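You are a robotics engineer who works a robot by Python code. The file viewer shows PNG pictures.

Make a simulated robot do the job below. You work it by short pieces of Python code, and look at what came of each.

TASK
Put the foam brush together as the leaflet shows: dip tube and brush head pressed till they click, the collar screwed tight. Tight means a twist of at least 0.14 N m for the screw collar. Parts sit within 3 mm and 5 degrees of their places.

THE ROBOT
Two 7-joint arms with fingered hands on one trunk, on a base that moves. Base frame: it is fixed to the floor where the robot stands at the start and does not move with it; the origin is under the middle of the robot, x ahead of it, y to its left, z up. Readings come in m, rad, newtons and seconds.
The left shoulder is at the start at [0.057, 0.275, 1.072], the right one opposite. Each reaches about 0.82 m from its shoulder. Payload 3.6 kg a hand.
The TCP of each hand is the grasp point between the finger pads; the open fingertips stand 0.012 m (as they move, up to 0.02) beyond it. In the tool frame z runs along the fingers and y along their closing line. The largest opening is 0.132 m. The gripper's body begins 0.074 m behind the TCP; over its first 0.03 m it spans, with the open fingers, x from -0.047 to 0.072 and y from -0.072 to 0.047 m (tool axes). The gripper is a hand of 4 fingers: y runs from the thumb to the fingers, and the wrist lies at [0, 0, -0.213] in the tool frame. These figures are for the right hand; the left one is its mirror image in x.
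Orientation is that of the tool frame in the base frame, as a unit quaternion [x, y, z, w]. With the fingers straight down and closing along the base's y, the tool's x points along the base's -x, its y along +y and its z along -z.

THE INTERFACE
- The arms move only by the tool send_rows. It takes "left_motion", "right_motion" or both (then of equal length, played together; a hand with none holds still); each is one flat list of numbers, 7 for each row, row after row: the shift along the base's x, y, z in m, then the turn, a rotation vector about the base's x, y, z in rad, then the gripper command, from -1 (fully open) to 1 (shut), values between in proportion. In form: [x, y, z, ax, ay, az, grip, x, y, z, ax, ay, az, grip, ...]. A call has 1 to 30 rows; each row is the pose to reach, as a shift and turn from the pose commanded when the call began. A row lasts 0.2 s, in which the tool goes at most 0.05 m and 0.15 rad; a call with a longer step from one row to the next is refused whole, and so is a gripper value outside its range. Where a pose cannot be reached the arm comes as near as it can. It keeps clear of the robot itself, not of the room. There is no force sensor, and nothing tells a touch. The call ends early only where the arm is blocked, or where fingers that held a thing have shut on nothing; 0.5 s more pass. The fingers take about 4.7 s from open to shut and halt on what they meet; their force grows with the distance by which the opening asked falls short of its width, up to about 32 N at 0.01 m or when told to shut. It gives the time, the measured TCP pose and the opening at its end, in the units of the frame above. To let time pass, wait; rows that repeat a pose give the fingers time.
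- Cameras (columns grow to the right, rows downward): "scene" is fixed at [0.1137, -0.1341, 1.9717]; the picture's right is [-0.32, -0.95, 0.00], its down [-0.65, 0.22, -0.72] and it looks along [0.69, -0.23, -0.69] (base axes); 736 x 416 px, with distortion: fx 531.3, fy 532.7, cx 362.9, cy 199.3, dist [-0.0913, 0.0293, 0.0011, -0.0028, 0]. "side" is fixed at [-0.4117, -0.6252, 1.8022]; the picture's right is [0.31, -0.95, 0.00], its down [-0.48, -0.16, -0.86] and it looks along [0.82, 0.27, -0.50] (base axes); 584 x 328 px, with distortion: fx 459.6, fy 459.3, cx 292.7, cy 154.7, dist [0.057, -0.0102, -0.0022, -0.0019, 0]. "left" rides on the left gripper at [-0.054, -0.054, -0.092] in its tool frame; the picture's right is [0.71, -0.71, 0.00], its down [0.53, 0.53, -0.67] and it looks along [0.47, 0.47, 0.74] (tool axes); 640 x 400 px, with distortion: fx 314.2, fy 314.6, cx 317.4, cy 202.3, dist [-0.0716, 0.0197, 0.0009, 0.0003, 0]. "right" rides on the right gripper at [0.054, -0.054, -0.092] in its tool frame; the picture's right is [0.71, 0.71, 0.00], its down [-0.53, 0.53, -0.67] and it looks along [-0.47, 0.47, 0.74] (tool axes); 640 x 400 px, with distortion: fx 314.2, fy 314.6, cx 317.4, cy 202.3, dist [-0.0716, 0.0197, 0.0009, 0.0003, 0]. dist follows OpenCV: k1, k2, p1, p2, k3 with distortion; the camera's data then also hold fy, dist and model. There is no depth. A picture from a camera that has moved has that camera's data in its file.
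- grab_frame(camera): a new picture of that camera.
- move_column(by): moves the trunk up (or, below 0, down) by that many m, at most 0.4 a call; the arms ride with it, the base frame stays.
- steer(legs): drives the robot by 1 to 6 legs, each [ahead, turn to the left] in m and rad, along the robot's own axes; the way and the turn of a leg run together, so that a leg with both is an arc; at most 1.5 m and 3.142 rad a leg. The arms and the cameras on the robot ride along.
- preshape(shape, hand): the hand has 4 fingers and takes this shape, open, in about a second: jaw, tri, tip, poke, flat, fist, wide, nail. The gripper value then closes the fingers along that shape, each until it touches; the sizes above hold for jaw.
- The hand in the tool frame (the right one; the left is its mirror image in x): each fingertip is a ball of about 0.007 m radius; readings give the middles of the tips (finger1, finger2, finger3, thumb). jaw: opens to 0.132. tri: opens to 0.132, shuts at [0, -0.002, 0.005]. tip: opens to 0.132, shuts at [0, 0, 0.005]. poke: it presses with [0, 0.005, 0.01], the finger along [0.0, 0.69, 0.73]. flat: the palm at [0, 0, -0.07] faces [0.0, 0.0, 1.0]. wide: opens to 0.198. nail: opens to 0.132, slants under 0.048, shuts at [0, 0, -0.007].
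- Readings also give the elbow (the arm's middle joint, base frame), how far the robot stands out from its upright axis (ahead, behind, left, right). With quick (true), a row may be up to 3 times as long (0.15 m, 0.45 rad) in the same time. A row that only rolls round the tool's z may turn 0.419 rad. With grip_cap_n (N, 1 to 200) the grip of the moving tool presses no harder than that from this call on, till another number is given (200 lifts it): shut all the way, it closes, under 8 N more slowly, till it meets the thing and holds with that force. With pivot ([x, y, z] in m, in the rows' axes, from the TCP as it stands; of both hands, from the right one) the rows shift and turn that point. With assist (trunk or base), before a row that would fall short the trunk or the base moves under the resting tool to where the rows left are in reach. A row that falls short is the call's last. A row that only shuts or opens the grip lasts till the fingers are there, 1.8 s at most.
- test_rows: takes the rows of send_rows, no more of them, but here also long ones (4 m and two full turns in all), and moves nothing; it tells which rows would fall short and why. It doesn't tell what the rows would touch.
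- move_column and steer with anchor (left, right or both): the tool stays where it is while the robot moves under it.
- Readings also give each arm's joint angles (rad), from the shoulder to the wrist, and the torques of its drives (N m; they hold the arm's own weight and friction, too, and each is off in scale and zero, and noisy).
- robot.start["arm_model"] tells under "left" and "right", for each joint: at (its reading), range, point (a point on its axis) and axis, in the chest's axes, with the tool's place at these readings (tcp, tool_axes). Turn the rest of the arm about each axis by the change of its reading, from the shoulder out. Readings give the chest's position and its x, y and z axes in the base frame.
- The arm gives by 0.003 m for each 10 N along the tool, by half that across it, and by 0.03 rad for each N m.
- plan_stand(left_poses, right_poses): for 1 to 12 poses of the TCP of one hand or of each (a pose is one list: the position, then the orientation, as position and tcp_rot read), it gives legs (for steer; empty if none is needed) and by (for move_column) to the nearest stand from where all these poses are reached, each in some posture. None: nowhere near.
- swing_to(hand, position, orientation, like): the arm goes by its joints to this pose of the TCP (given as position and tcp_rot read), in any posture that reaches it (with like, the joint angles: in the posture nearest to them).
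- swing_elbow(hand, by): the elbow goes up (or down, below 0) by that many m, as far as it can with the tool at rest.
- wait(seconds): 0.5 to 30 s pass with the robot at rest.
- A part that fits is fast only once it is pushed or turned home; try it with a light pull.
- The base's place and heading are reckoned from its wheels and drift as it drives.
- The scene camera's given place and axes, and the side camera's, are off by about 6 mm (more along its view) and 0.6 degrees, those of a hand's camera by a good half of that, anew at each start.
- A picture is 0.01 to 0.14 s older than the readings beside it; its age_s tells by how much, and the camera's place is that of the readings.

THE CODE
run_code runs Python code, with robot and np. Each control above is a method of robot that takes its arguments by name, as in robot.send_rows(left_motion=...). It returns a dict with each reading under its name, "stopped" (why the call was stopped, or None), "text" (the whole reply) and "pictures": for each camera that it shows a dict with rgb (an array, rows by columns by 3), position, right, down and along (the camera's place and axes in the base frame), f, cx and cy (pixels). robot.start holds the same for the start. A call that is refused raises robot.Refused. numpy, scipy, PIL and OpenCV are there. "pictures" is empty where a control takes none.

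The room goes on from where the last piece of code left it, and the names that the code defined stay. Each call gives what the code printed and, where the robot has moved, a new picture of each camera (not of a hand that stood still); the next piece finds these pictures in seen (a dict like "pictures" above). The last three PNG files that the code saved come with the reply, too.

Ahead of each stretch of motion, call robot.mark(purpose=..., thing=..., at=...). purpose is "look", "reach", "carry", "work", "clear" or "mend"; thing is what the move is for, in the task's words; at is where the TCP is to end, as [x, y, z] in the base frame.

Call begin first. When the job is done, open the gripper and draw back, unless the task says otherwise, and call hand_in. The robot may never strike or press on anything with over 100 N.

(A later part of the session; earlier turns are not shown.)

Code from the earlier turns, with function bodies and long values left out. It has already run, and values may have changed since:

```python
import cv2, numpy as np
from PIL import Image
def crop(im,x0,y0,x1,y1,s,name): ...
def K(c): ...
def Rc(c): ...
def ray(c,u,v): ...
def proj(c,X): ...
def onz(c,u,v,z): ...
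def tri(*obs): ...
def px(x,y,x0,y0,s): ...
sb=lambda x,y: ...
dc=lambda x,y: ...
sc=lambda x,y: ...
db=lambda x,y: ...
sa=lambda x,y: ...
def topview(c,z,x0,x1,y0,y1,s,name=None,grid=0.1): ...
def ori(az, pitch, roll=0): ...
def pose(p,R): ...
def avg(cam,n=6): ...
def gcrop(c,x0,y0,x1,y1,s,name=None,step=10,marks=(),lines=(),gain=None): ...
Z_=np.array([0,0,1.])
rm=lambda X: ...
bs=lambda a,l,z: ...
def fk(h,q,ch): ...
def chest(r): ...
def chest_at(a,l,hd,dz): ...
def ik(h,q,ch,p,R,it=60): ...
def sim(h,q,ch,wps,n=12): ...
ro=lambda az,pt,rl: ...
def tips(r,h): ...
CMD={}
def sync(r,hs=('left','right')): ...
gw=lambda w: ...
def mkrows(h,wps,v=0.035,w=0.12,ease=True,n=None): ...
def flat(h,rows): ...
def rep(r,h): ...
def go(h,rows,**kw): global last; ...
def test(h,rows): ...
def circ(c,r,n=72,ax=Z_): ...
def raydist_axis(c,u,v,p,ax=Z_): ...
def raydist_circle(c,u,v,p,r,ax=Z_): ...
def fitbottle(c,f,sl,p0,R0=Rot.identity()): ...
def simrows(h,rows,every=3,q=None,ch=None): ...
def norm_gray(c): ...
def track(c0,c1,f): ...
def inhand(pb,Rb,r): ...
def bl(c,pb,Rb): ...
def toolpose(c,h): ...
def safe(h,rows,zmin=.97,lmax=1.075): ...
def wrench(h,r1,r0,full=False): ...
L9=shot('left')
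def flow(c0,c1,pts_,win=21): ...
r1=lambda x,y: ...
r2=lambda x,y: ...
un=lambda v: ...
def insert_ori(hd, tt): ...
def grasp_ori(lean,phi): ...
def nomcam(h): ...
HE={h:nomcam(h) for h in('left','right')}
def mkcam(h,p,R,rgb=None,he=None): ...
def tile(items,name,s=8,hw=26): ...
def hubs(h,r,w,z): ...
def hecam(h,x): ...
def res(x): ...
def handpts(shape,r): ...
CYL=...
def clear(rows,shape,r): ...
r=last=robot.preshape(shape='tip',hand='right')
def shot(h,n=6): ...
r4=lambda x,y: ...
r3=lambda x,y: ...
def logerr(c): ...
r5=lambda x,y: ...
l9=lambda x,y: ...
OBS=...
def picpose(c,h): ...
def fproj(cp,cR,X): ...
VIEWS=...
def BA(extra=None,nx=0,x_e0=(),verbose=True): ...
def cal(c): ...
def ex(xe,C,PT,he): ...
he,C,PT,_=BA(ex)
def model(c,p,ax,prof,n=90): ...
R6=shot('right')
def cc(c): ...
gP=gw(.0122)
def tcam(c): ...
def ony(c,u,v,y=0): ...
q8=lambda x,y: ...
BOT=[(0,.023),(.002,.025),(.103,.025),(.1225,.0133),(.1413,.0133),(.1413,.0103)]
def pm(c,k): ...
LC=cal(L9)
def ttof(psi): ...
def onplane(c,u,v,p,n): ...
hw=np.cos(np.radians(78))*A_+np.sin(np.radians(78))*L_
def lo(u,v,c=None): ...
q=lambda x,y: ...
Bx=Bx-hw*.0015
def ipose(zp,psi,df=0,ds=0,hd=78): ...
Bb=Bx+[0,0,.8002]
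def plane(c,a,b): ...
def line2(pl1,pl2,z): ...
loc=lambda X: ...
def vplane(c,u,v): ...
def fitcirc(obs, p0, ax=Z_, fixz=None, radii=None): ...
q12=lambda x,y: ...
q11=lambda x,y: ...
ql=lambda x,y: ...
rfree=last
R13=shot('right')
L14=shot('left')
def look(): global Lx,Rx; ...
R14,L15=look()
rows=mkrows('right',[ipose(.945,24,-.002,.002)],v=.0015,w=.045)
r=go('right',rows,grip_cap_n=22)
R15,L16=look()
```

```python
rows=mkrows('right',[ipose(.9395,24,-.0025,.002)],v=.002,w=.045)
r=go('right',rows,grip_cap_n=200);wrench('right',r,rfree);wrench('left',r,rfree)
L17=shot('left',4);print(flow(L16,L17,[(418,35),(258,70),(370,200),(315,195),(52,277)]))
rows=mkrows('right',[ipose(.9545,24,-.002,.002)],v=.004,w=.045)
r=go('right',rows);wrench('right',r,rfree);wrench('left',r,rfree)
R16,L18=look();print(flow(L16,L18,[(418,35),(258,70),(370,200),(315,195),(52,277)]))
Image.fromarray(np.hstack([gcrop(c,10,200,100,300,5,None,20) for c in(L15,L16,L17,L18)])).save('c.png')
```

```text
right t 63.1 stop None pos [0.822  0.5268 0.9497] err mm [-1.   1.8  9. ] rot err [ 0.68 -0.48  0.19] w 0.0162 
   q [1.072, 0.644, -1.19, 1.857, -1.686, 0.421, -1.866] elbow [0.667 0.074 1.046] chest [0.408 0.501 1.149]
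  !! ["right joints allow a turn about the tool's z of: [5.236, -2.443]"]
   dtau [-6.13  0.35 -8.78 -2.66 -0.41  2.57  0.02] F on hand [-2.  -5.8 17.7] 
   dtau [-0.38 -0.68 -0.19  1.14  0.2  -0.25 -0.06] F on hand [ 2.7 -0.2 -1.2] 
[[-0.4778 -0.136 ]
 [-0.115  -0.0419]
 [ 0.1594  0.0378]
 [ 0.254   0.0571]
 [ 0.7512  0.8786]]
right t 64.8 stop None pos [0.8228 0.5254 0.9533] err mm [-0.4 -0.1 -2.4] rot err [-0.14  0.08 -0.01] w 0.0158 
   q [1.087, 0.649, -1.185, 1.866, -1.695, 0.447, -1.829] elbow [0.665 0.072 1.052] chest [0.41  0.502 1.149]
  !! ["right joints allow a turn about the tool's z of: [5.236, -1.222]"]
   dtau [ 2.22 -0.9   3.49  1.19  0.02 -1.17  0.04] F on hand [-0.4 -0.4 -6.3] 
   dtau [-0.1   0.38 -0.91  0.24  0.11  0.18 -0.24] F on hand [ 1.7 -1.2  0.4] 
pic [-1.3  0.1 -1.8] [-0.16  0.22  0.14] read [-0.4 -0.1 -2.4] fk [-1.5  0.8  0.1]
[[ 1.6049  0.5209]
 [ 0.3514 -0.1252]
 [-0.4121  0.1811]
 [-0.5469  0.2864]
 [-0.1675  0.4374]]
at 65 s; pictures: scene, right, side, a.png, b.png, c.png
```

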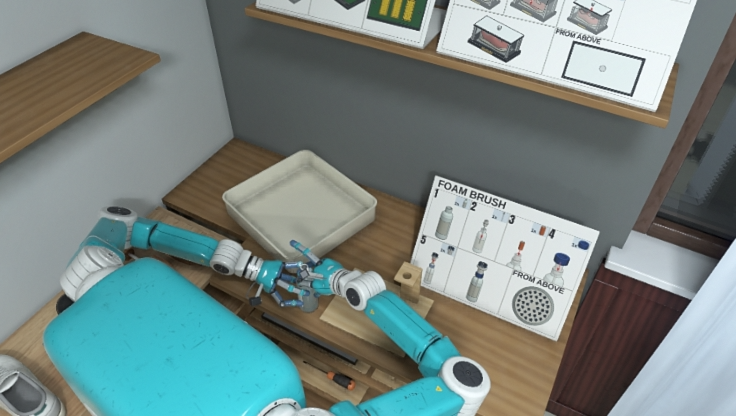

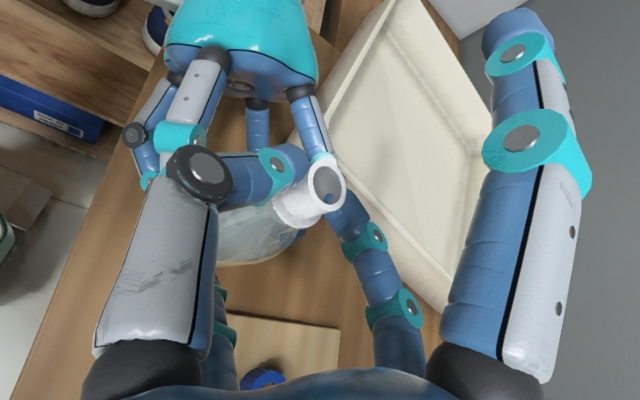

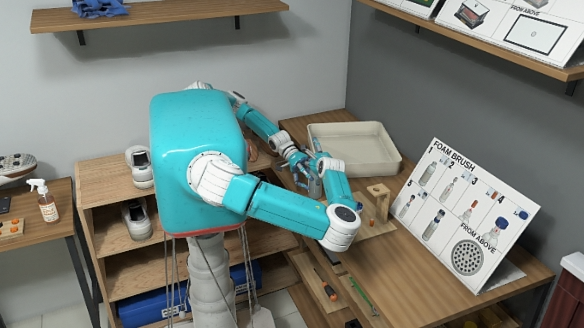

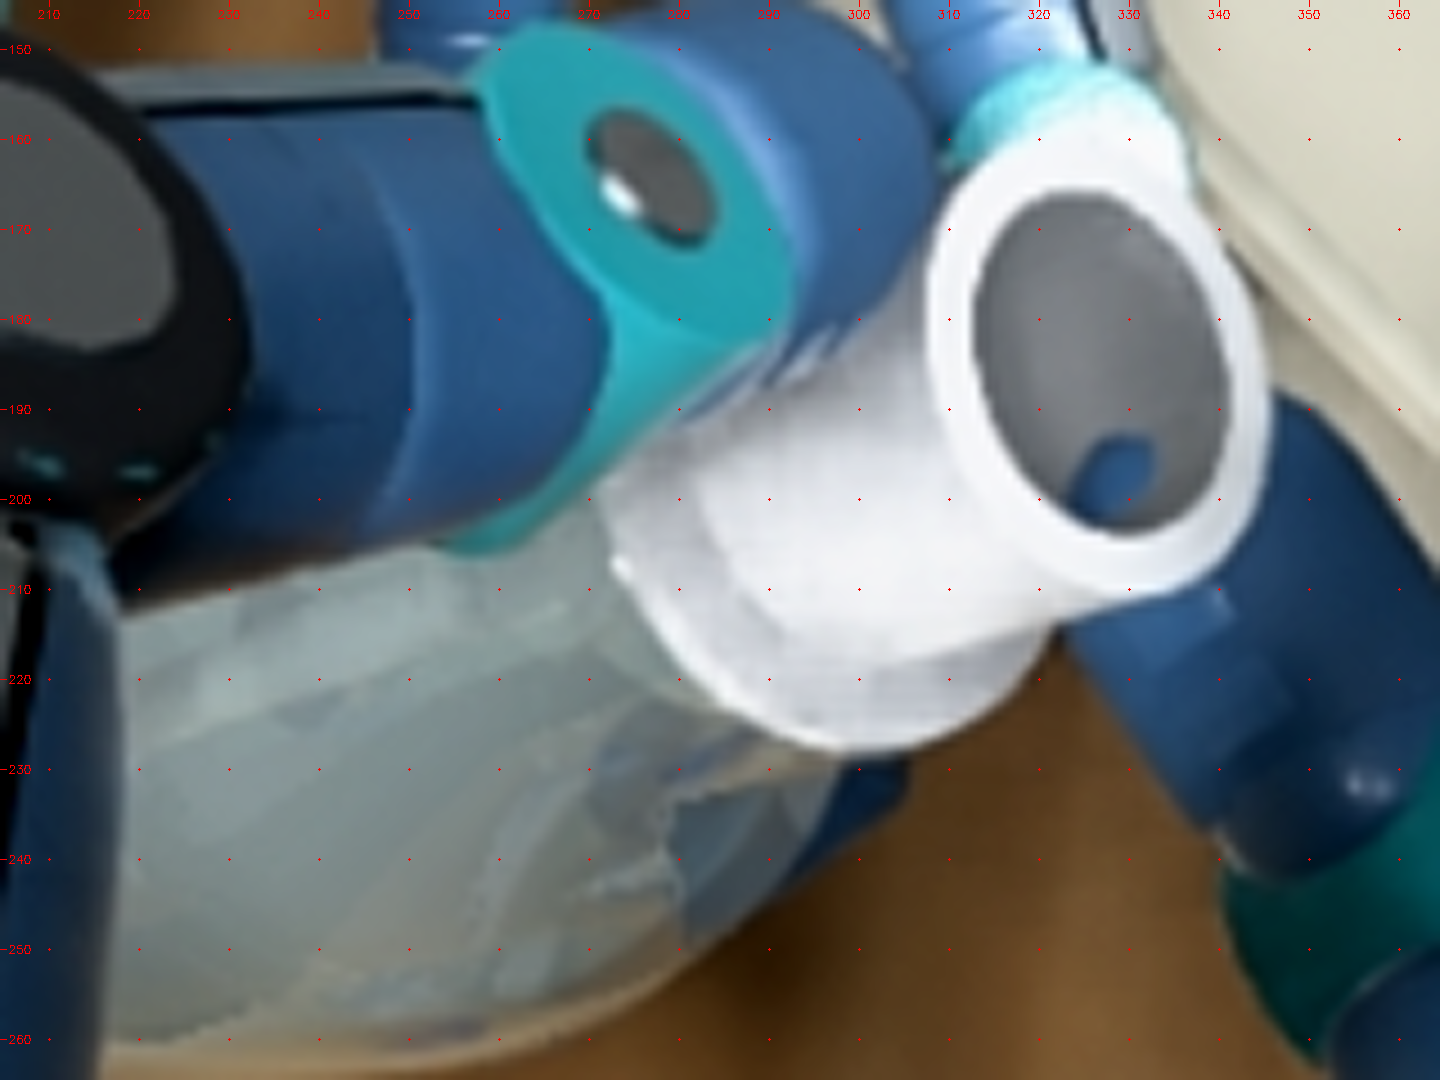

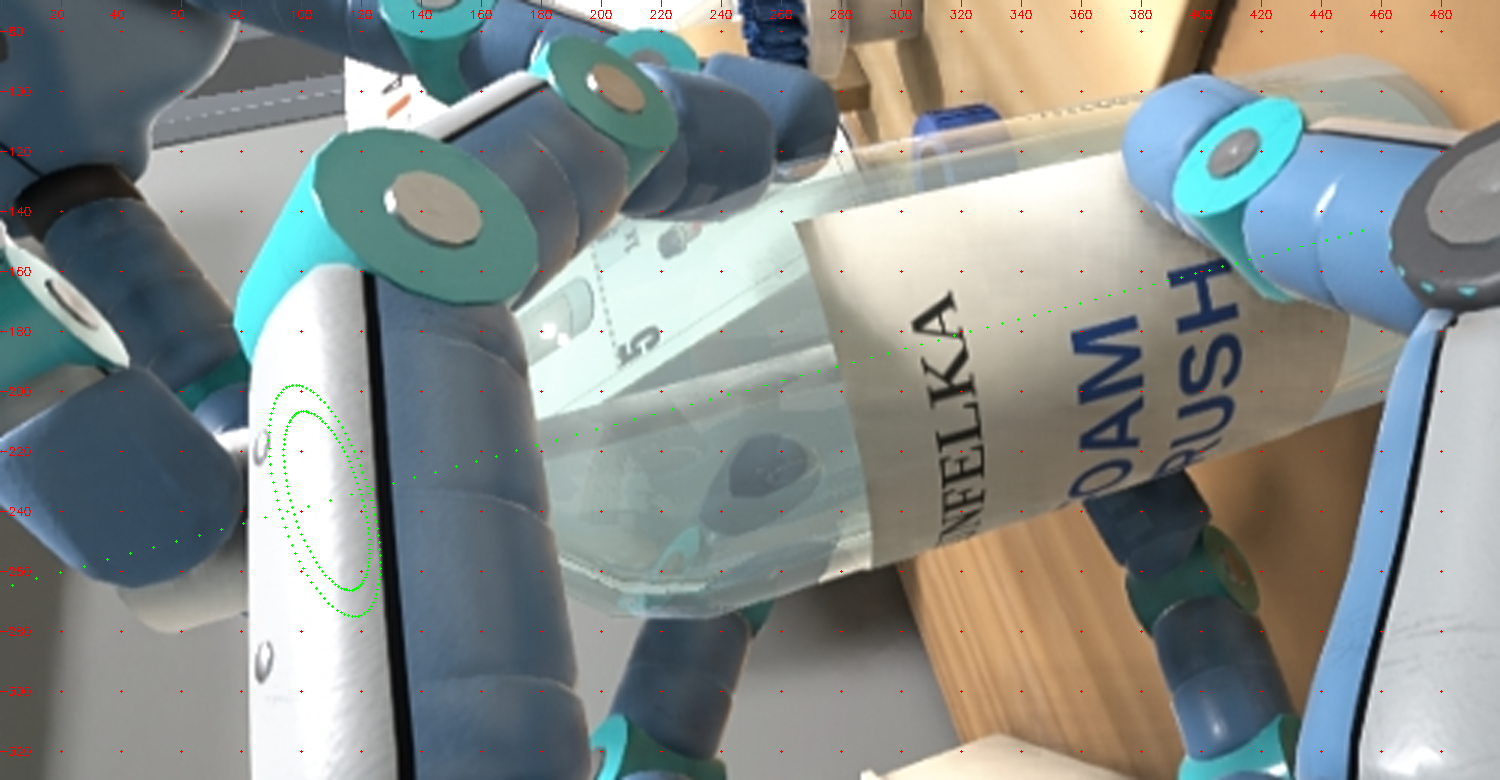

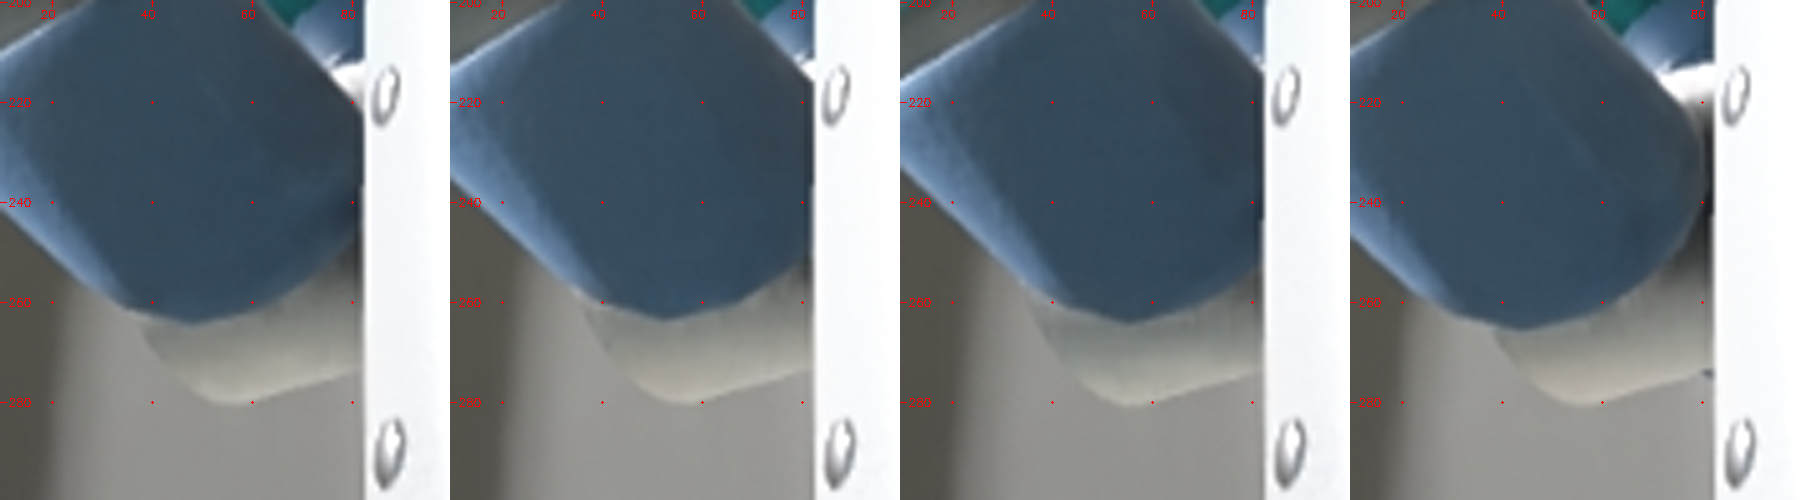

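```python
pR=ipose(.951,24,-.002,.002)
pBack=bs(.80,.43,.985);RBack=ro(62,38,200)
robot.mark(purpose='clear',thing='dip tube',at=list(pBack))
rows=[(pR[0],pR[1],gP),(pR[0],pR[1],gw(.04))]
r=go('right',rows);R17=shot('right');L19=shot('left');print(r['right_fingertips'])
rows=mkrows('right',[(pR[0]-hw*.04+[0,0,.014],pR[1],gw(.05)),(pBack,RBack,gw(.075))],v=.025);clear(rows[2:],'tip',.03)
if safe('right',rows): r=go('right',rows)
R18=shot('right');logerr(R18)
Otop=PT['otop']
for rl in(-45,45):
    RO=ro(10,60,rl);pO=Otop-[0,0,.009]-RO.apply([0,0,.005]);print('roll',rl)
    rows=mkrows('right',[(bs(.81,.33,.96),ro(35,52,(200+360+rl)/2)),(pO+bs(-.055,-.01,.045),RO),(pO+bs(-.012,-.002,.018),RO),(pO,RO)]);simrows('right',rows,4);clear(rows,'jaw',.022)
gcrop(L19,0,190,110,310,8,'a.png',10);
```

```text
right t 66.5 stop None pos [0.8224 0.5252 0.9525] err mm [-0.8 -0.2  0.3] rot err [-0.07  0.08  0.17] w 0.0413 
   q [1.084, 0.648, -1.187, 1.862, -1.691, 0.442, -1.838] elbow [0.666 0.072 1.049] chest [0.409 0.502 1.149]
  !! ["right joints allow a turn about the tool's z of: [5.236, -2.618]"]
[[0.0927, 0.0, -0.0056], [0.0001, 0.0269, 0.0045], [-0.0938, 0.0003, -0.0068], [-0.0004, -0.0271, 0.0047]]
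clear mm {'bottle': (53.8, 0, 72), 'neck': (39.2, 0, 72)}
elbow zmin 1.051 lmax 0.063 lmin 0.006 err 0.0002
right t 68.8 stop None pos [0.7992 0.4305 0.9851] err mm [-0.8  0.5  0.1] rot err [0.08 0.11 0.2 ] w 0.0748 
   q [1.061, 0.894, -1.014, 2.229, -2.051, 0.845, -0.862] elbow [0.633 0.007 1.078] chest [0.409 0.502 1.149]
  !! ["right joints allow a turn about the tool's z of: [4.538, -3.316]"]
pic [-0.3 -0.5  1.4] [0.03 0.08 0.15] read [-0.8  0.5  0.1] fk [-1.6 -0.1  2.2]
roll -45
3 [0.801 0.399 0.983] [ 0.97  0.92 -0.93  2.3  -2.16  0.96 -0.49] e 0.000 elb [ 0.612 -0.004  1.069] wr [0.704 0.266 1.118]
7 [0.804 0.364 0.975] [ 0.89  0.93 -0.84  2.34 -2.22  1.14 -0.05] e 0.000 elb [ 0.599 -0.009  1.055] wr [0.694 0.256 1.122]
11 [0.809 0.335 0.963] [ 0.86  0.89 -0.77  2.32 -2.22  1.33  0.35] e 0.000 elb [ 0.598 -0.004  1.043] wr [0.699 0.254 1.127]
15 [0.816 0.313 0.947] [ 0.79  0.84 -0.72  2.31 -2.3   1.45  0.74] e 0.000 elb [0.591 0.003 1.02 ] wr [0.701 0.252 1.117]
19 [0.829 0.293 0.922] [ 0.71  0.76 -0.67  2.24 -2.41  1.55  1.1 ] e 0.000 elb [0.583 0.017 0.99 ] wr [0.714 0.253 1.097]
23 [0.855 0.282 0.886] [ 0.66  0.63 -0.64  2.08 -2.52  1.61  1.42] e 0.000 elb [0.583 0.047 0.96 ] wr [0.748 0.26  1.068]
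27 [0.918 0.291 0.831] [ 0.71  0.51 -0.69  1.73 -2.59  1.43  1.4 ] e 0.000 elb [0.604 0.084 0.951] wr [0.814 0.273 1.015]
clear mm {'plate': (8.3, 27, 96), 'post': (15.2, 27, 76), 'board': (4.3, 27, 0), 'table': (9.9, 27, 0), 'orange': (6.5, 27, 24), 'brush': (13.9, 27, 58)}
roll 45
3 [0.8   0.41  0.984] [ 0.95  0.9  -0.92  2.28 -2.17  0.92 -0.49] e 0.000 elb [0.613 0.    1.061] wr [0.706 0.269 1.113]
7 [0.802 0.385 0.98 ] [ 0.84  0.88 -0.81  2.34 -2.26  1.07 -0.04] e 0.000 elb [ 0.596 -0.002  1.035] wr [0.691 0.26  1.113]
11 [0.804 0.363 0.974] [ 0.77  0.83 -0.72  2.36 -2.3   1.25  0.37] e 0.000 elb [0.588 0.005 1.014] wr [0.686 0.257 1.117]
15 [0.807 0.343 0.967] [ 0.73  0.77 -0.63  2.34 -2.3   1.42  0.76] e 0.000 elb [0.588 0.017 0.996] wr [0.691 0.256 1.123]
19 [0.811 0.328 0.959] [ 0.69  0.69 -0.56  2.3  -2.29  1.57  1.13] e 0.000 elb [0.588 0.032 0.978] wr [0.701 0.254 1.126]
23 [0.815 0.313 0.949] [ 0.61  0.61 -0.49  2.31 -2.42  1.65  1.5 ] e 0.000 elb [0.573 0.049 0.949] wr [0.696 0.252 1.115]
27 [0.822 0.299 0.936] [ 0.54  0.5  -0.43  2.29 -2.56  1.74  1.84] e 0.000 elb [0.561 0.075 0.922] wr [0.699 0.253 1.104]
31 [0.833 0.288 0.917] [ 0.49  0.38 -0.37  2.22 -2.7   1.81  2.15] e 0.000 elb [0.554 0.108 0.9  ] wr [0.714 0.256 1.091]
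35 [0.852 0.282 0.892] [ 0.46  0.24 -0.31  2.1  -2.84  1.84  2.44] e 0.000 elb [0.551 0.148 0.885] wr [0.741 0.26  1.072]
39 [0.912 0.29  0.842] [ 0.55  0.22 -0.35  1.77 -2.85  1.62  2.64] e 0.000 elb [0.575 0.156 0.897] wr [0.808 0.272 1.026]
40 [0.918 0.291 0.831] [ 0.55  0.22 -0.36  1.72 -2.85  1.58  2.64] e 0.000 elb [0.576 0.156 0.898] wr [0.814 0.273 1.015]
clear mm {'plate': (8.3, 40, 96), 'post': (15.2, 40, 52), 'board': (4.3, 40, 0), 'table': (9.9, 40, 0), 'orange': (6.5, 40, 0), 'brush': (13.9, 40, 34)}
at 69 s; pictures: scene, right, side, a.png
```

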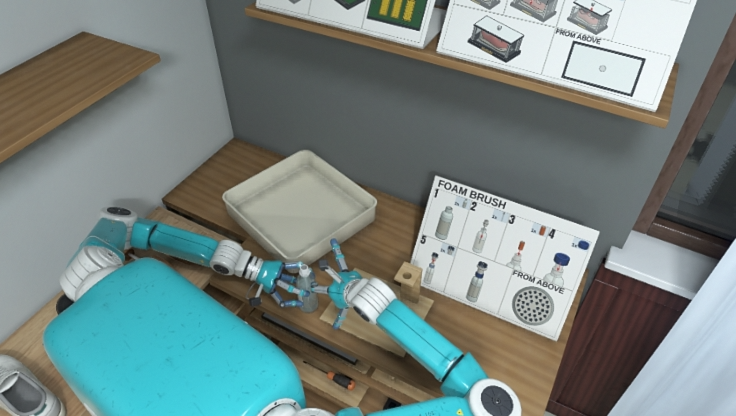

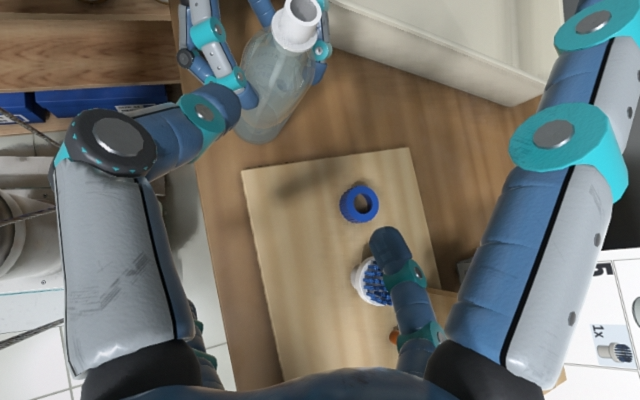

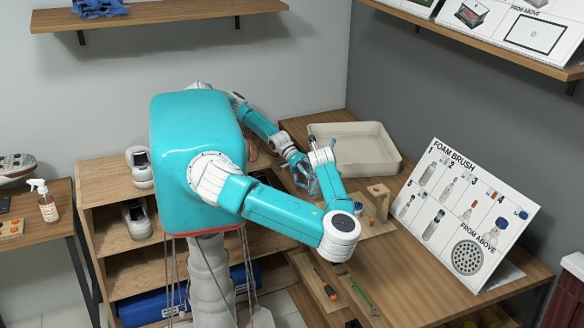

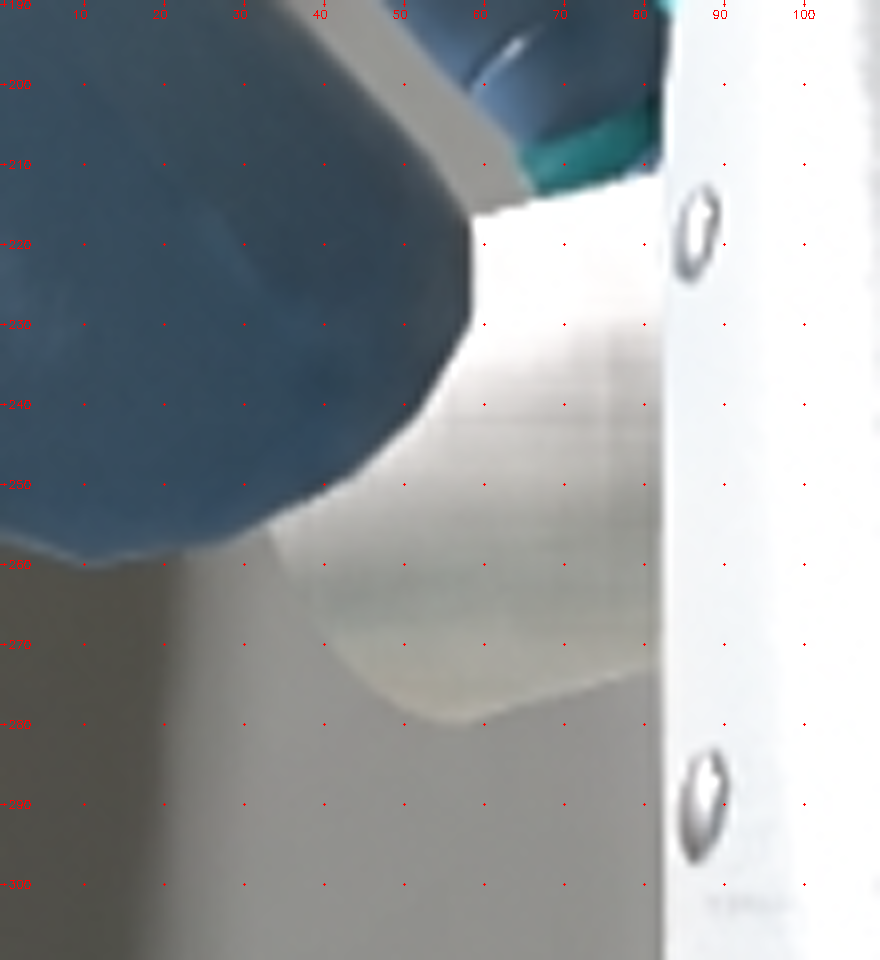

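```python
RO=ro(10,60,135);pO=Otop-[0,0,.009]-RO.apply([0,0,.005])
wpsO=[(bs(.815,.33,.955),ro(30,52,160),gw(.06)),(pO+bs(-.045,-.008,.038),RO,gw(.03)),(pO+bs(-.012,-.002,.018),RO),(pO,RO)]
rows=mkrows('right',wpsO);q_=simrows('right',rows,3);clear(rows,'jaw',.022);clear(rows[:6],'jaw',.073)
keep=list(CMD['right']);CMD['right']=[pO,RO,1]
rows=mkrows('right',[(pO+bs(-.06,0,.045),RO),(bs(.81,.42,.99),ro(50,60,135)),(Bx+[0,0,.995],ro(80,60,135))]);simrows('right',rows,3,q_);clear(rows,'jaw',.014)
CMD['right']=keep
gcrop(R18,220,0,450,240,5,'a.png',20);gcrop(R17,205,145,365,265,9,'b.png',10,gain=(40,255));
L20=shot('left');gcrop(L20,0,190,110,310,8,'c.png',10);
```

```text
2 [0.803 0.379 0.977] [ 1.11  1.   -1.05  2.29 -2.09  0.97 -0.91] e 0.000 elb [ 0.619 -0.01   1.11 ] wr [0.71  0.264 1.129]
5 [0.816 0.327 0.953] [ 1.16  1.03 -1.15  2.31 -2.24  1.16 -0.96] e 0.000 elb [ 0.619 -0.013  1.125] wr [0.703 0.264 1.122]
8 [0.842 0.294 0.908] [ 1.15  1.01 -1.24  2.18 -2.27  1.17 -1.1 ] e 0.000 elb [ 0.621 -0.01   1.118] wr [0.733 0.255 1.087]
11 [0.895 0.287 0.857] [ 1.17  0.86 -1.32  1.89 -2.3   1.13 -1.24] e 0.000 elb [0.648 0.023 1.097] wr [0.791 0.268 1.041]
13 [0.918 0.291 0.831] [ 1.15  0.79 -1.34  1.75 -2.31  1.07 -1.29] e 0.000 elb [0.656 0.039 1.083] wr [0.814 0.273 1.015]
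clear mm {'plate': (8.3, 13, 96), 'post': (15.2, 13, 28), 'board': (4.3, 13, 48), 'table': (9.9, 13, 48), 'orange': (6.5, 13, 72), 'brush': (13.9, 13, 10)}
clear mm {'plate': (39.6, 5, 24)}
2 [0.862 0.291 0.872] [ 1.16  0.91 -1.31  2.04 -2.32  1.21 -1.16] e 0.000 elb [0.64  0.012 1.103] wr [0.757 0.273 1.056]
5 [0.827 0.33  0.939] [ 1.29  0.98 -1.26  2.19 -2.1   1.17 -1.39] e 0.000 elb [0.642 0.007 1.147] wr [0.733 0.28  1.124]
8 [0.81  0.41  0.988] [ 1.44  0.84 -1.22  2.13 -1.88  1.15 -1.66] e 0.000 elb [0.676 0.049 1.173] wr [0.738 0.332 1.173]
11 [0.813 0.48  0.994] [ 1.49  0.66 -1.22  1.93 -1.71  1.09 -2.05] e 0.000 elb [0.703 0.1   1.171] wr [0.77  0.382 1.178]
14 [0.822 0.531 0.995] [ 1.52  0.5  -1.21  1.7  -1.57  1.1  -2.38] e 0.000 elb [0.719 0.149 1.165] wr [0.804 0.426 1.179]
clear mm {'plate': (15.9, 0, 41), 'post': (29.4, 0, 29), 'board': (14.1, 0, 48), 'table': (19.7, 0, 48), 'orange': (-3.8, 0, 24), 'brush': (13.0, 0, 9), 'neck': (36.7, 14, 48)}
at 69 s; pictures: a.png, b.png, c.png
```

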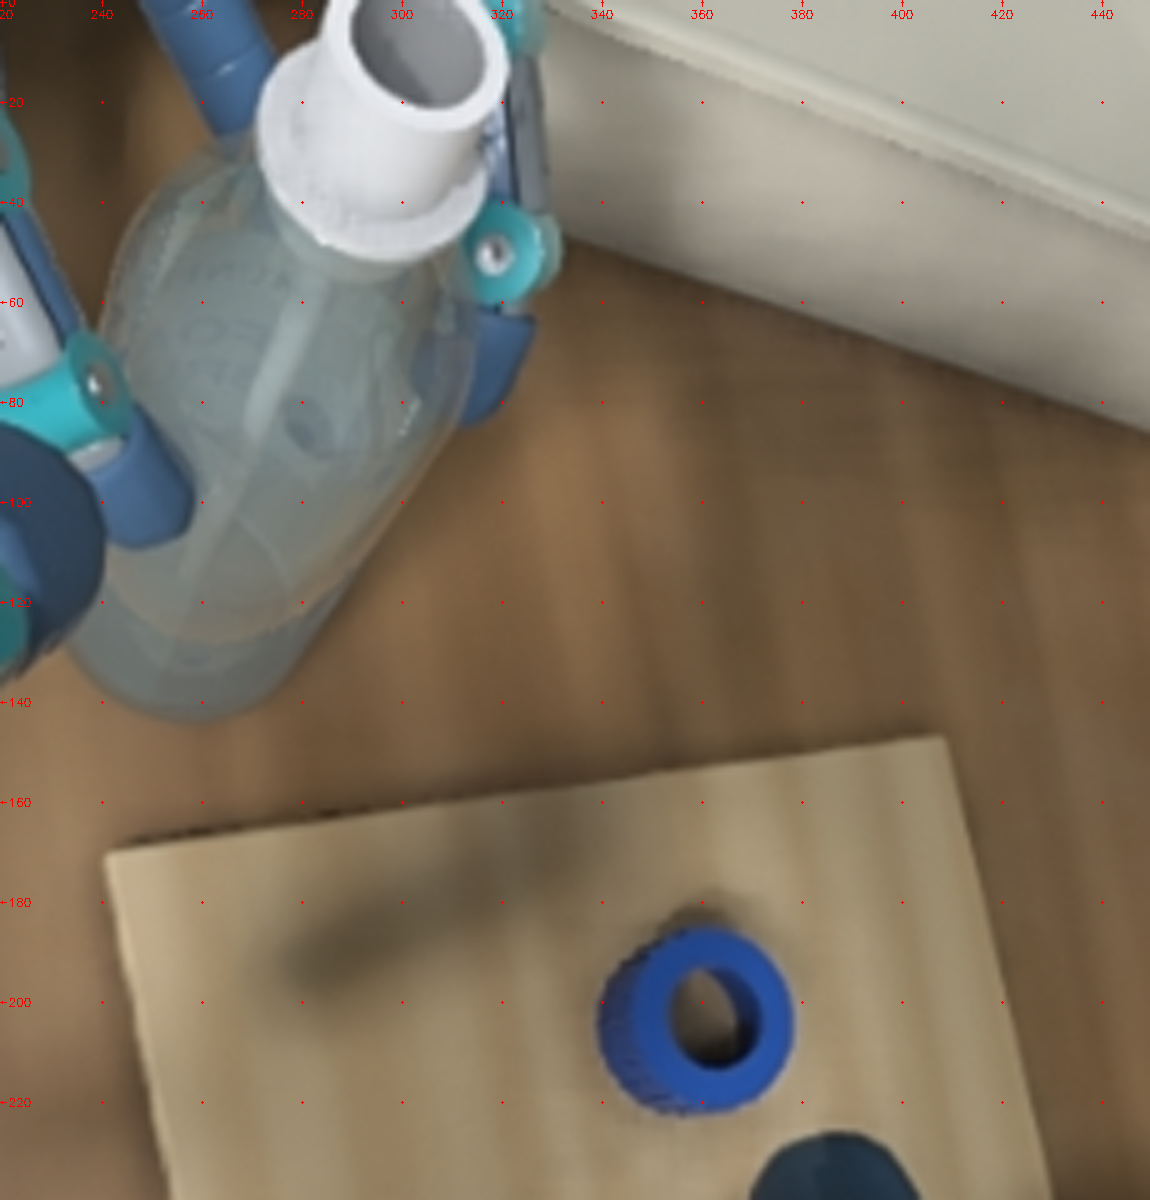

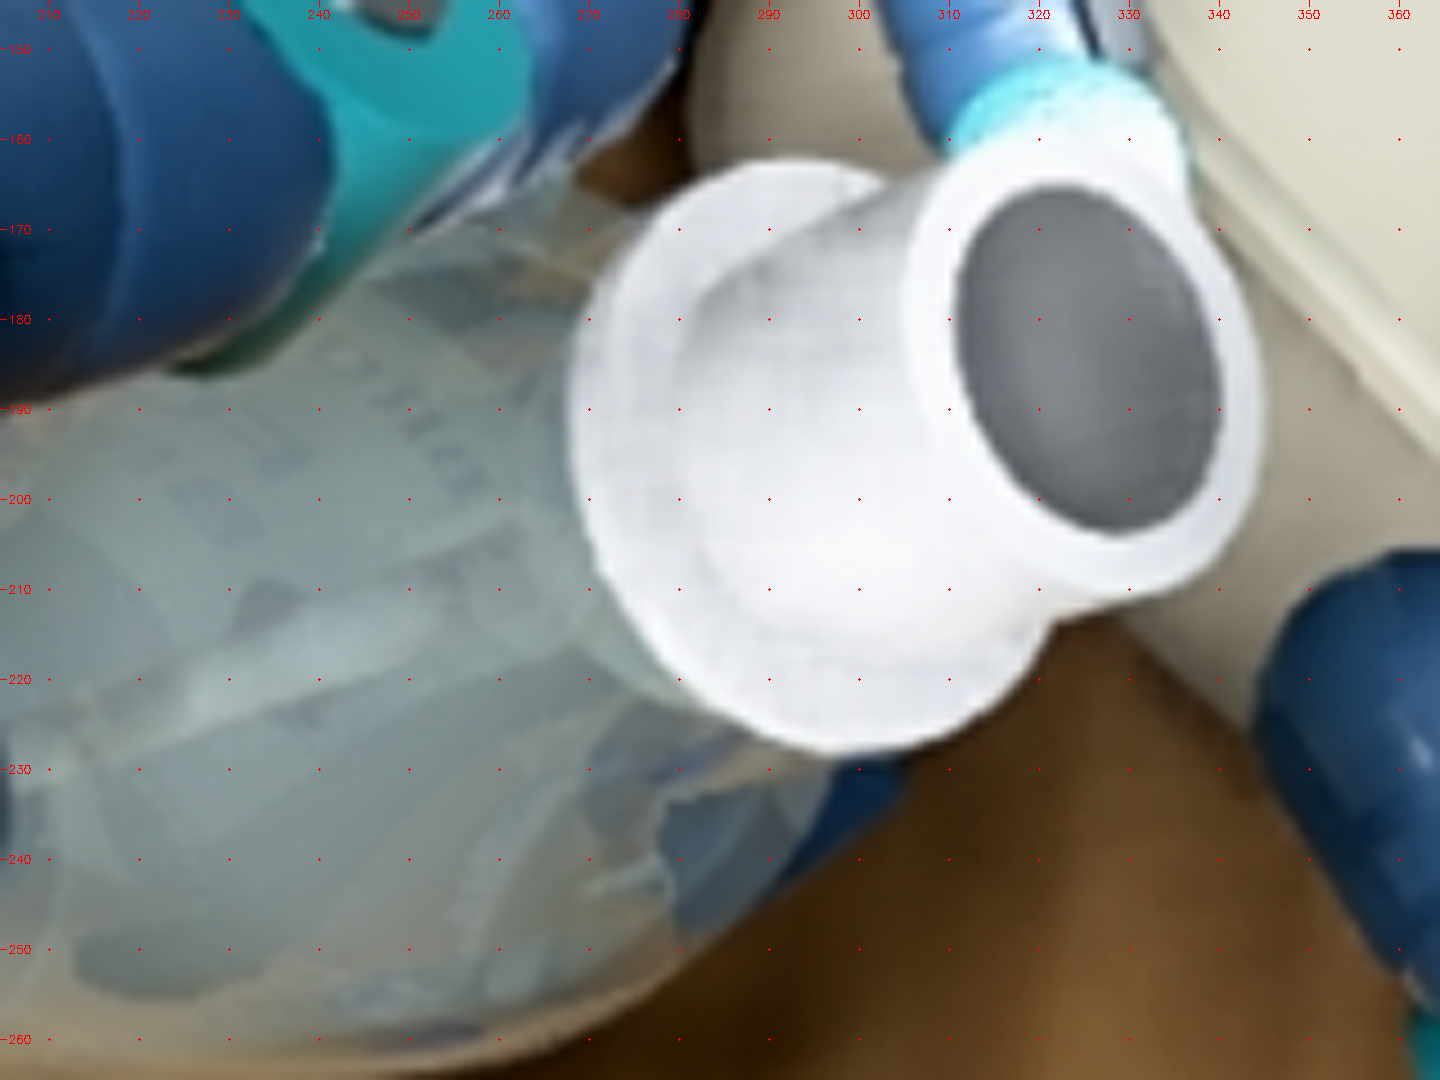

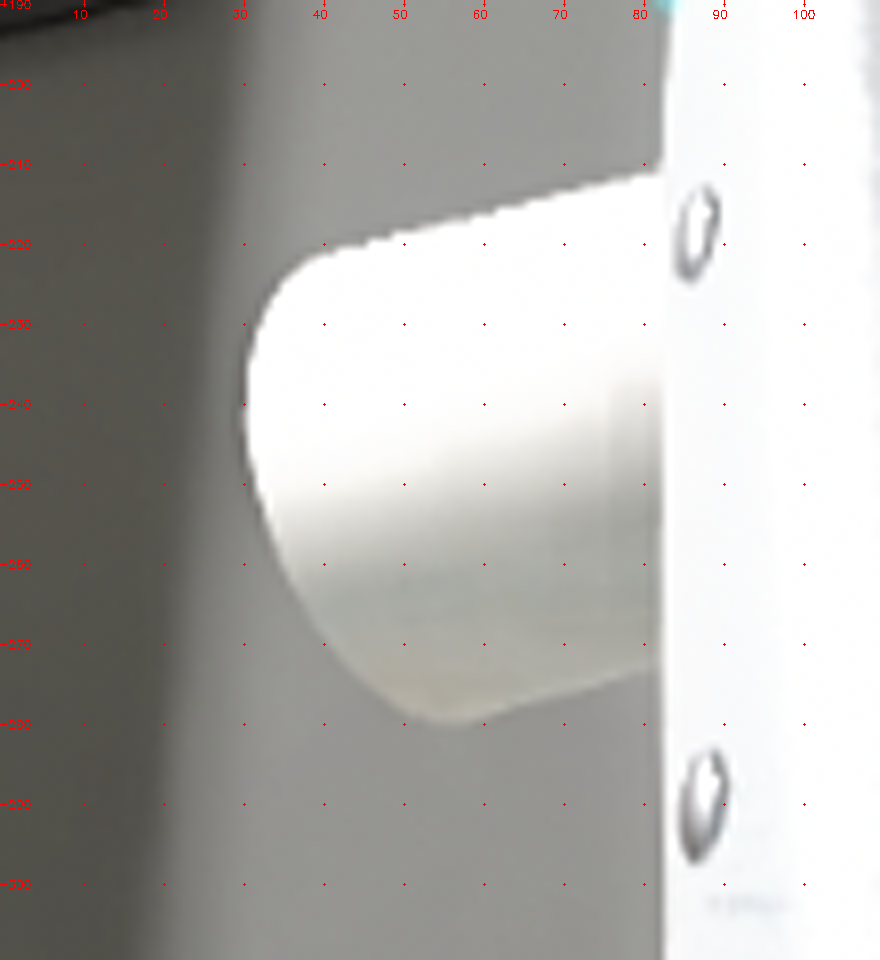

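```python
qq=lambda x,y:px(x,y,0,190,8)
Lt=fitcirc([(LC,)+qq(*a)+(0,) for a in[(330,251),(280,282),(252,340),(246,420),(262,510),(300,605),(350,670),(410,714),(455,723)]],Bx+[0,0,.96],radii=[.0097])
r17=lambda x,y:(R17,)+px(x,y,205,145,9);r18=lambda x,y:(R18,)+px(x,y,220,0,5);r6=lambda x,y:(R6,)+px(x,y,180,60,5)
OBS['htop']=[r17(1089,359),r18(420,41),(L9,)+tuple(proj(LC,Lt)[0])]
OBS['ctop'].append(r18(714,1019));OBS['bnl'].append(r18(103,853));OBS['bfl'].append(r18(946,735))
OBS['otop'].append(r6(190,277));OBS['ptop'].append(r6(754,596))
VIEWS+=[(R6,'right',R6['cmd'],.0004,.002),(R17,'right',R17['cmd'],.0008,.002),(R18,'right',R18['cmd'],.0008,.002)]
he,C,PT,_=BA(ex);HE.update(he);LC=cal(L9)
Otop=PT['otop'];CYL['orange'][0]=tuple(rm(Otop)[:2])
RO=ro(10,60,135);pO=Otop-[0,0,.009]-RO.apply([0,0,.005])
robot.mark(purpose='reach',thing='orange foam insert',at=list(pO))
r=last=robot.preshape(shape='jaw',hand='right');CMD['right'][2]=-1;rep(r,'right')
rows=mkrows('right',[(bs(.815,.33,.955),ro(30,52,160),gw(.075)),(pO+bs(-.04,-.007,.036),RO,gw(.028))]);clear(rows,'jaw',.035)
if safe('right',rows): r=go('right',rows)
print(r['right_fingertips']);R19=shot('right');logerr(R19)
ORA=[(0,.005),(.0015,.007),(.026,.007),(.0275,.0055)]
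gcrop(R19,160,0,480,260,5,'a.png',20,lines=model(cc(R19),Otop,-Z_,ORA));
```

```text
circ [  0.2  -2.4 958.3] [] 0.03
cost 78.71057476771995 94
right [ 0.2  0.8  1.8 10.1  3.3 -3.8] [0.5 0.4 0.9 1.8 1.7 1.5]
left [ 0.3 -0.1  1.   1.3  2.   1.8] [0.7 0.6 1.  2.9 3.  1.6]
finger [ 0.0072  0.0185  0.1559  0.1541 -0.1808 -0.5752  0.6999]
view 0 [ 1.5  0.3 -0.1] [0.4 1.  0.3]
view 1 [ 1.2  1.8 -0.3] [-4.2  1.4 -0.3]
view 2 [ 0.   0.  -0.4] [-1.1  0.4  0.1]
view 3 [ 0.1 -0.5 -0.2] [-0.7 -0.2 -0.6]
view 4 [-0.2  0.2  0.3] [ 0.4  0.2 -0.4]
view 5 [0.5 0.2 1.2] [ 0.5 -0.2  1.1]
view 6 [ 0.1  0.1 -0.1] [ 0.2 -0.3  0.4]
view 7 [0.1 0.6 0.4] [-0.  0. -0.]
view 8 [-0.2  0.  -0.3] [0.2 0.1 0.4]
pnr [0.9134 0.2791 0.9433] [0.6 0.5 0.9] [0.2, 0.9, 0.1, 0.3, 0.4]
pnl [0.912  0.3292 0.9432] [0.6 0.6 0.9] [0.3, 0.6, 0.4, 0.1, 0.4]
pfl [0.9713 0.3307 0.9432] [0.9 0.6 0.9] [0.2, 0.2, 0.3]
hole [0.9337 0.3046 0.9432] [0.8 0.6 0.9] [0.1, 0.2, 0.1]
bfl [0.9873 0.4846 0.8076] [1.3 0.9 1.1] [0.1, 0.0, 0.6, 0.3]
tend [0.8123 0.383  0.8103] [0.8 0.8 1.1] [0.1, 0.0, 0.1]
ptop [0.8903 0.2608 0.8229] [0.4 0.5 1. ] [0.1, 0.1, 0.1, 0.2, 0.5, 0.2]
otop [0.921  0.2915 0.8349] [0.5 0.6 1.1] [0.3, 0.2, 0.2, 0.1, 0.3, 0.2]
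ctop [0.9055 0.4299 0.8243] [1.  0.6 1.6] [0.2, 0.1, 0.2, 0.0]
bnr [0.804  0.2412 0.8074] [0.7 0.8 1.1] [0.9, 0.9, 0.6, 0.2]
bnl [0.7979 0.4802 0.8076] [0.8 0.8 1. ] [0.2, 0.2, 0.0, 0.2]
htop [0.8223 0.5284 0.9587] [0.9 0.6 0.9] [0.1, 0.1, 0.0]
right t 69.7 stop None pos [0.7992 0.4305 0.9849] err mm [-0.8  0.5 -0.1] rot err [0.05 0.07 0.3 ] w 0.1266 
   q [1.063, 0.894, -1.014, 2.227, -2.051, 0.843, -0.864] elbow [0.633 0.007 1.078] chest [0.409 0.502 1.149]
clear mm {'plate': (20.3, 19, 11), 'post': (48.7, 19, 24), 'board': (34.9, 19, 48), 'table': (40.5, 19, 48), 'orange': (38.6, 19, 24), 'brush': (19.4, 19, 0)}
elbow zmin 1.085 lmax 0.014 lmin -0.014 err 0.0002
right t 74.2 stop None pos [0.8778 0.2843 0.8674] err mm [-0.7  0.2  1.2] rot err [0.01 0.37 0.02] w 0.0293 
   q [1.173, 0.904, -1.318, 1.977, -2.288, 1.169, -1.206] elbow [0.639 0.013 1.106] chest [0.408 0.502 1.149]
  !! ["right joints allow a turn about the tool's z of: [5.061, -2.967]"]
[[0.0171, -0.0003, 0.0033], [-0.0003, 0.0174, 0.0031], [-0.0171, 0.0, 0.0034], [0.0004, -0.0193, 0.0036]]
pic [-0.2  2.1  2.3] [0.03 0.32 0.06] read [-0.7  0.2  1.2] fk [-2.6  1.5  2. ]
at 74 s; pictures: scene, right, side, a.png
```

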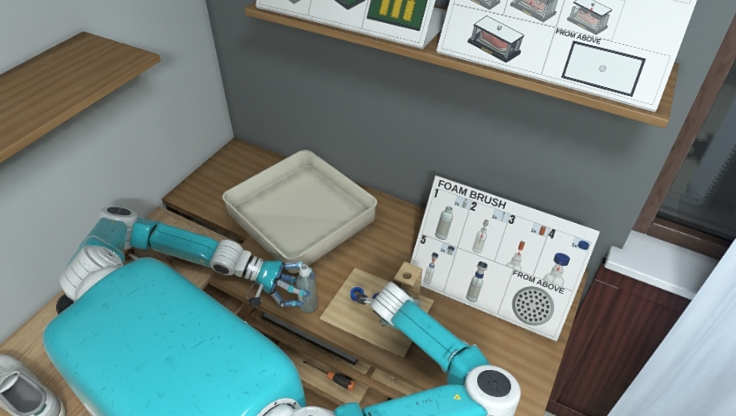

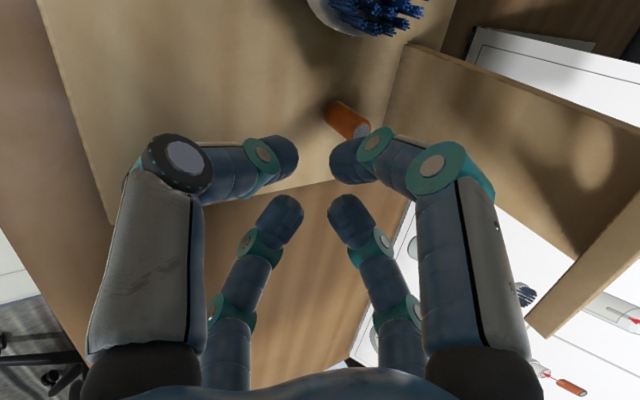

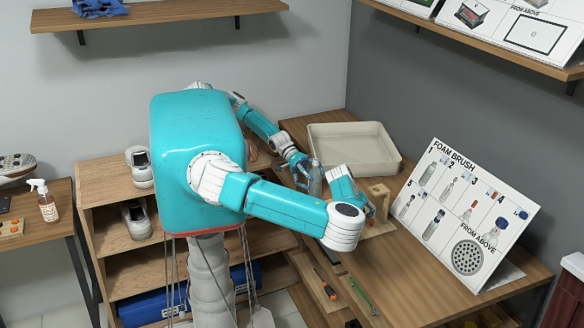

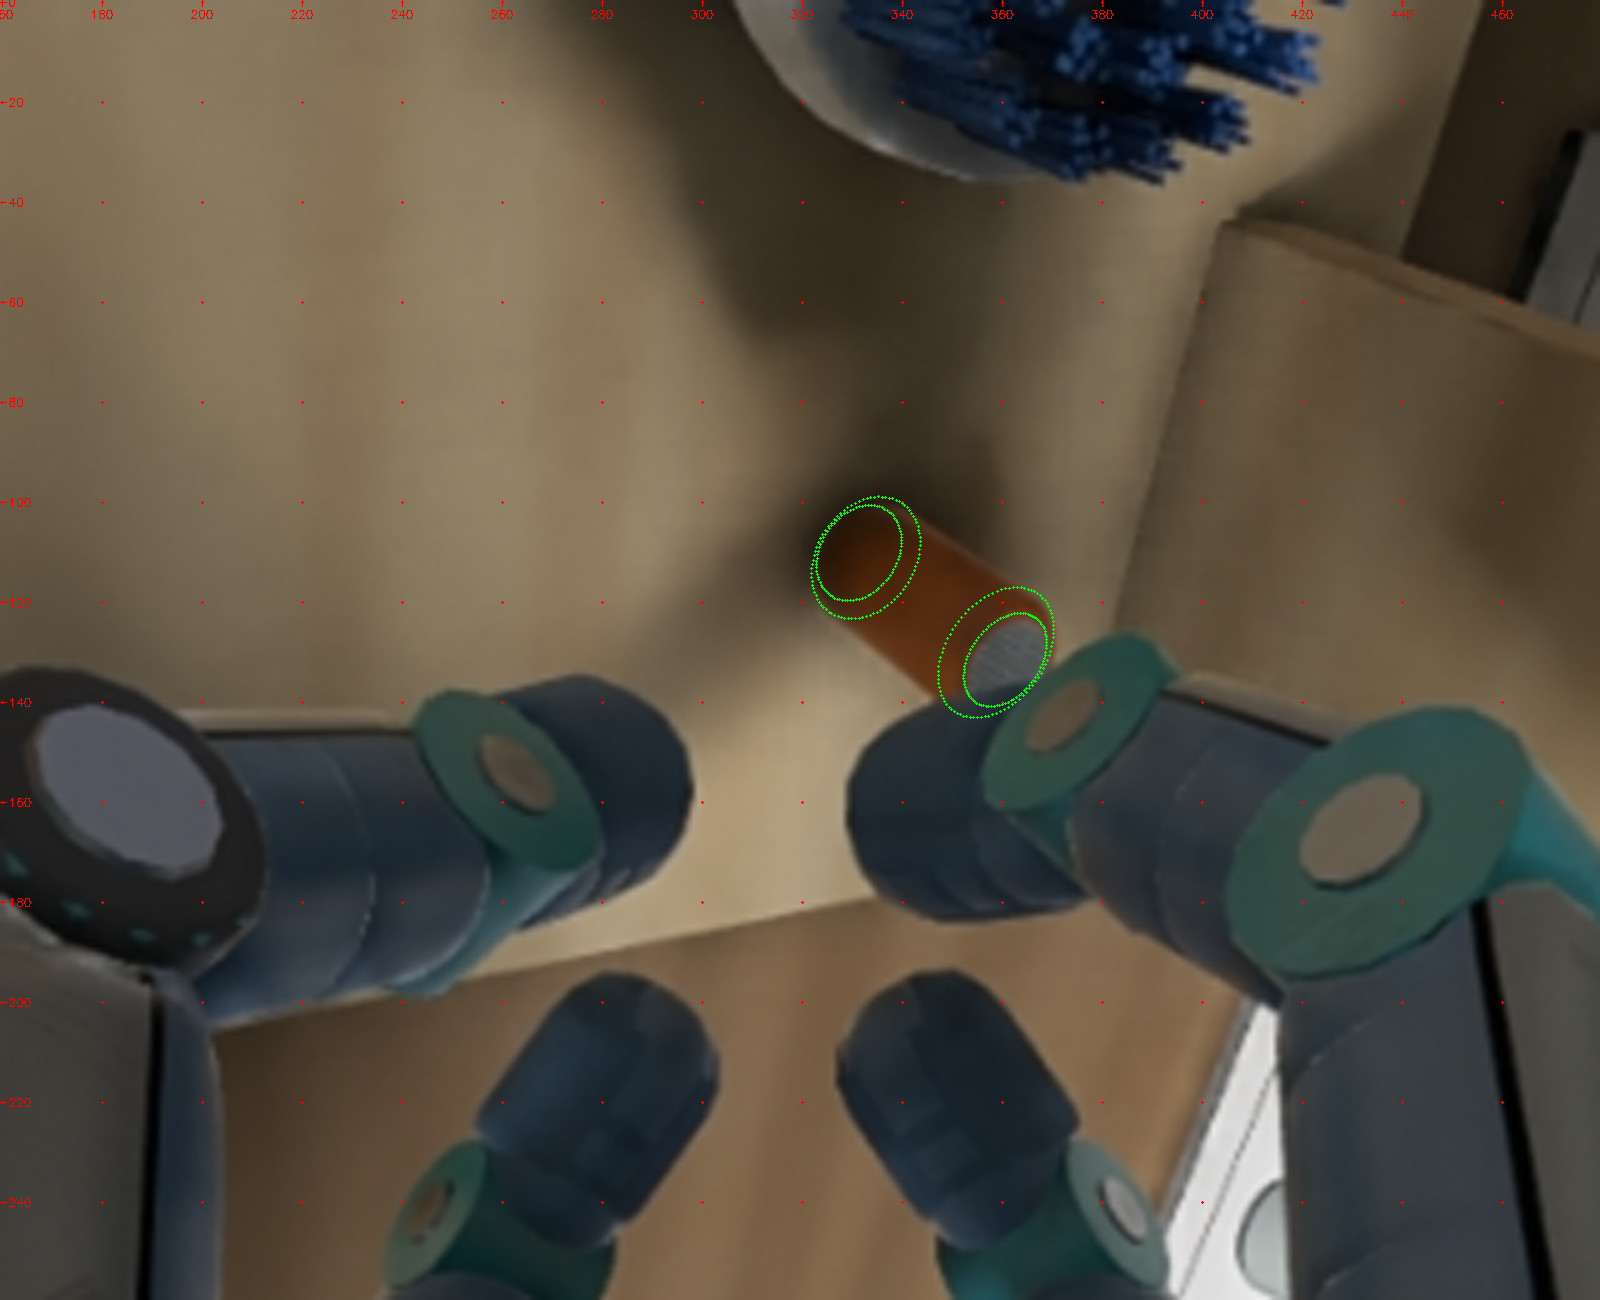

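```python
pO=Otop-[0,0,.0085]-RO.apply([0,0,.004])+bs(.0005,-.0005,-.0008)
rows=mkrows('right',[(pO+bs(-.013,-.002,.018),RO,gw(.035)),(pO,RO)],v=.011);clear(rows,'jaw',.024)
r0=last;r=go('right',rows);wrench('right',r,r0);print(r['right_fingertips'])
R20=shot('right');logerr(R20)
gcrop(R20,220,100,420,260,7,'a.png',20,lines=model(cc(R20),Otop,-Z_,ORA),marks=proj(cc(R20),pO+RO.apply(r['right_fingertips'])));
```

```text
clear mm {'plate': (7.7, 7, 96), 'post': (13.4, 7, 26), 'board': (1.6, 7, 48), 'table': (7.2, 7, 48), 'orange': (6.9, 5, 0), 'brush': (13.7, 7, 10)}
right t 76.3 stop None pos [0.9191 0.2895 0.8293] err mm [-0.4 -1.2  0.3] rot err [-0.02  0.37  0.13] w 0.0348 
   q [1.155, 0.791, -1.346, 1.745, -2.302, 1.068, -1.293] elbow [0.657 0.042 1.085] chest [0.408 0.502 1.149]
  !! ["right joints allow a turn about the tool's z of: [5.061, -2.967]"]
   dtau [0.03 0.18 0.13 0.13 0.03 0.04 0.08] F on hand [ 0.6  0.2 -0.7] 
[[0.0239, 0.0004, 0.0053], [-0.0006, 0.0246, 0.0053], [-0.0236, 0.0003, 0.005], [-0.0003, -0.024, 0.0054]]
pic [-0.5 -0.2  1.1] [0.08 0.52 0.11] read [-0.4 -1.2  0.3] fk [-1.7  0.1  1.7]
at 76 s; pictures: scene, right, side, a.png
```

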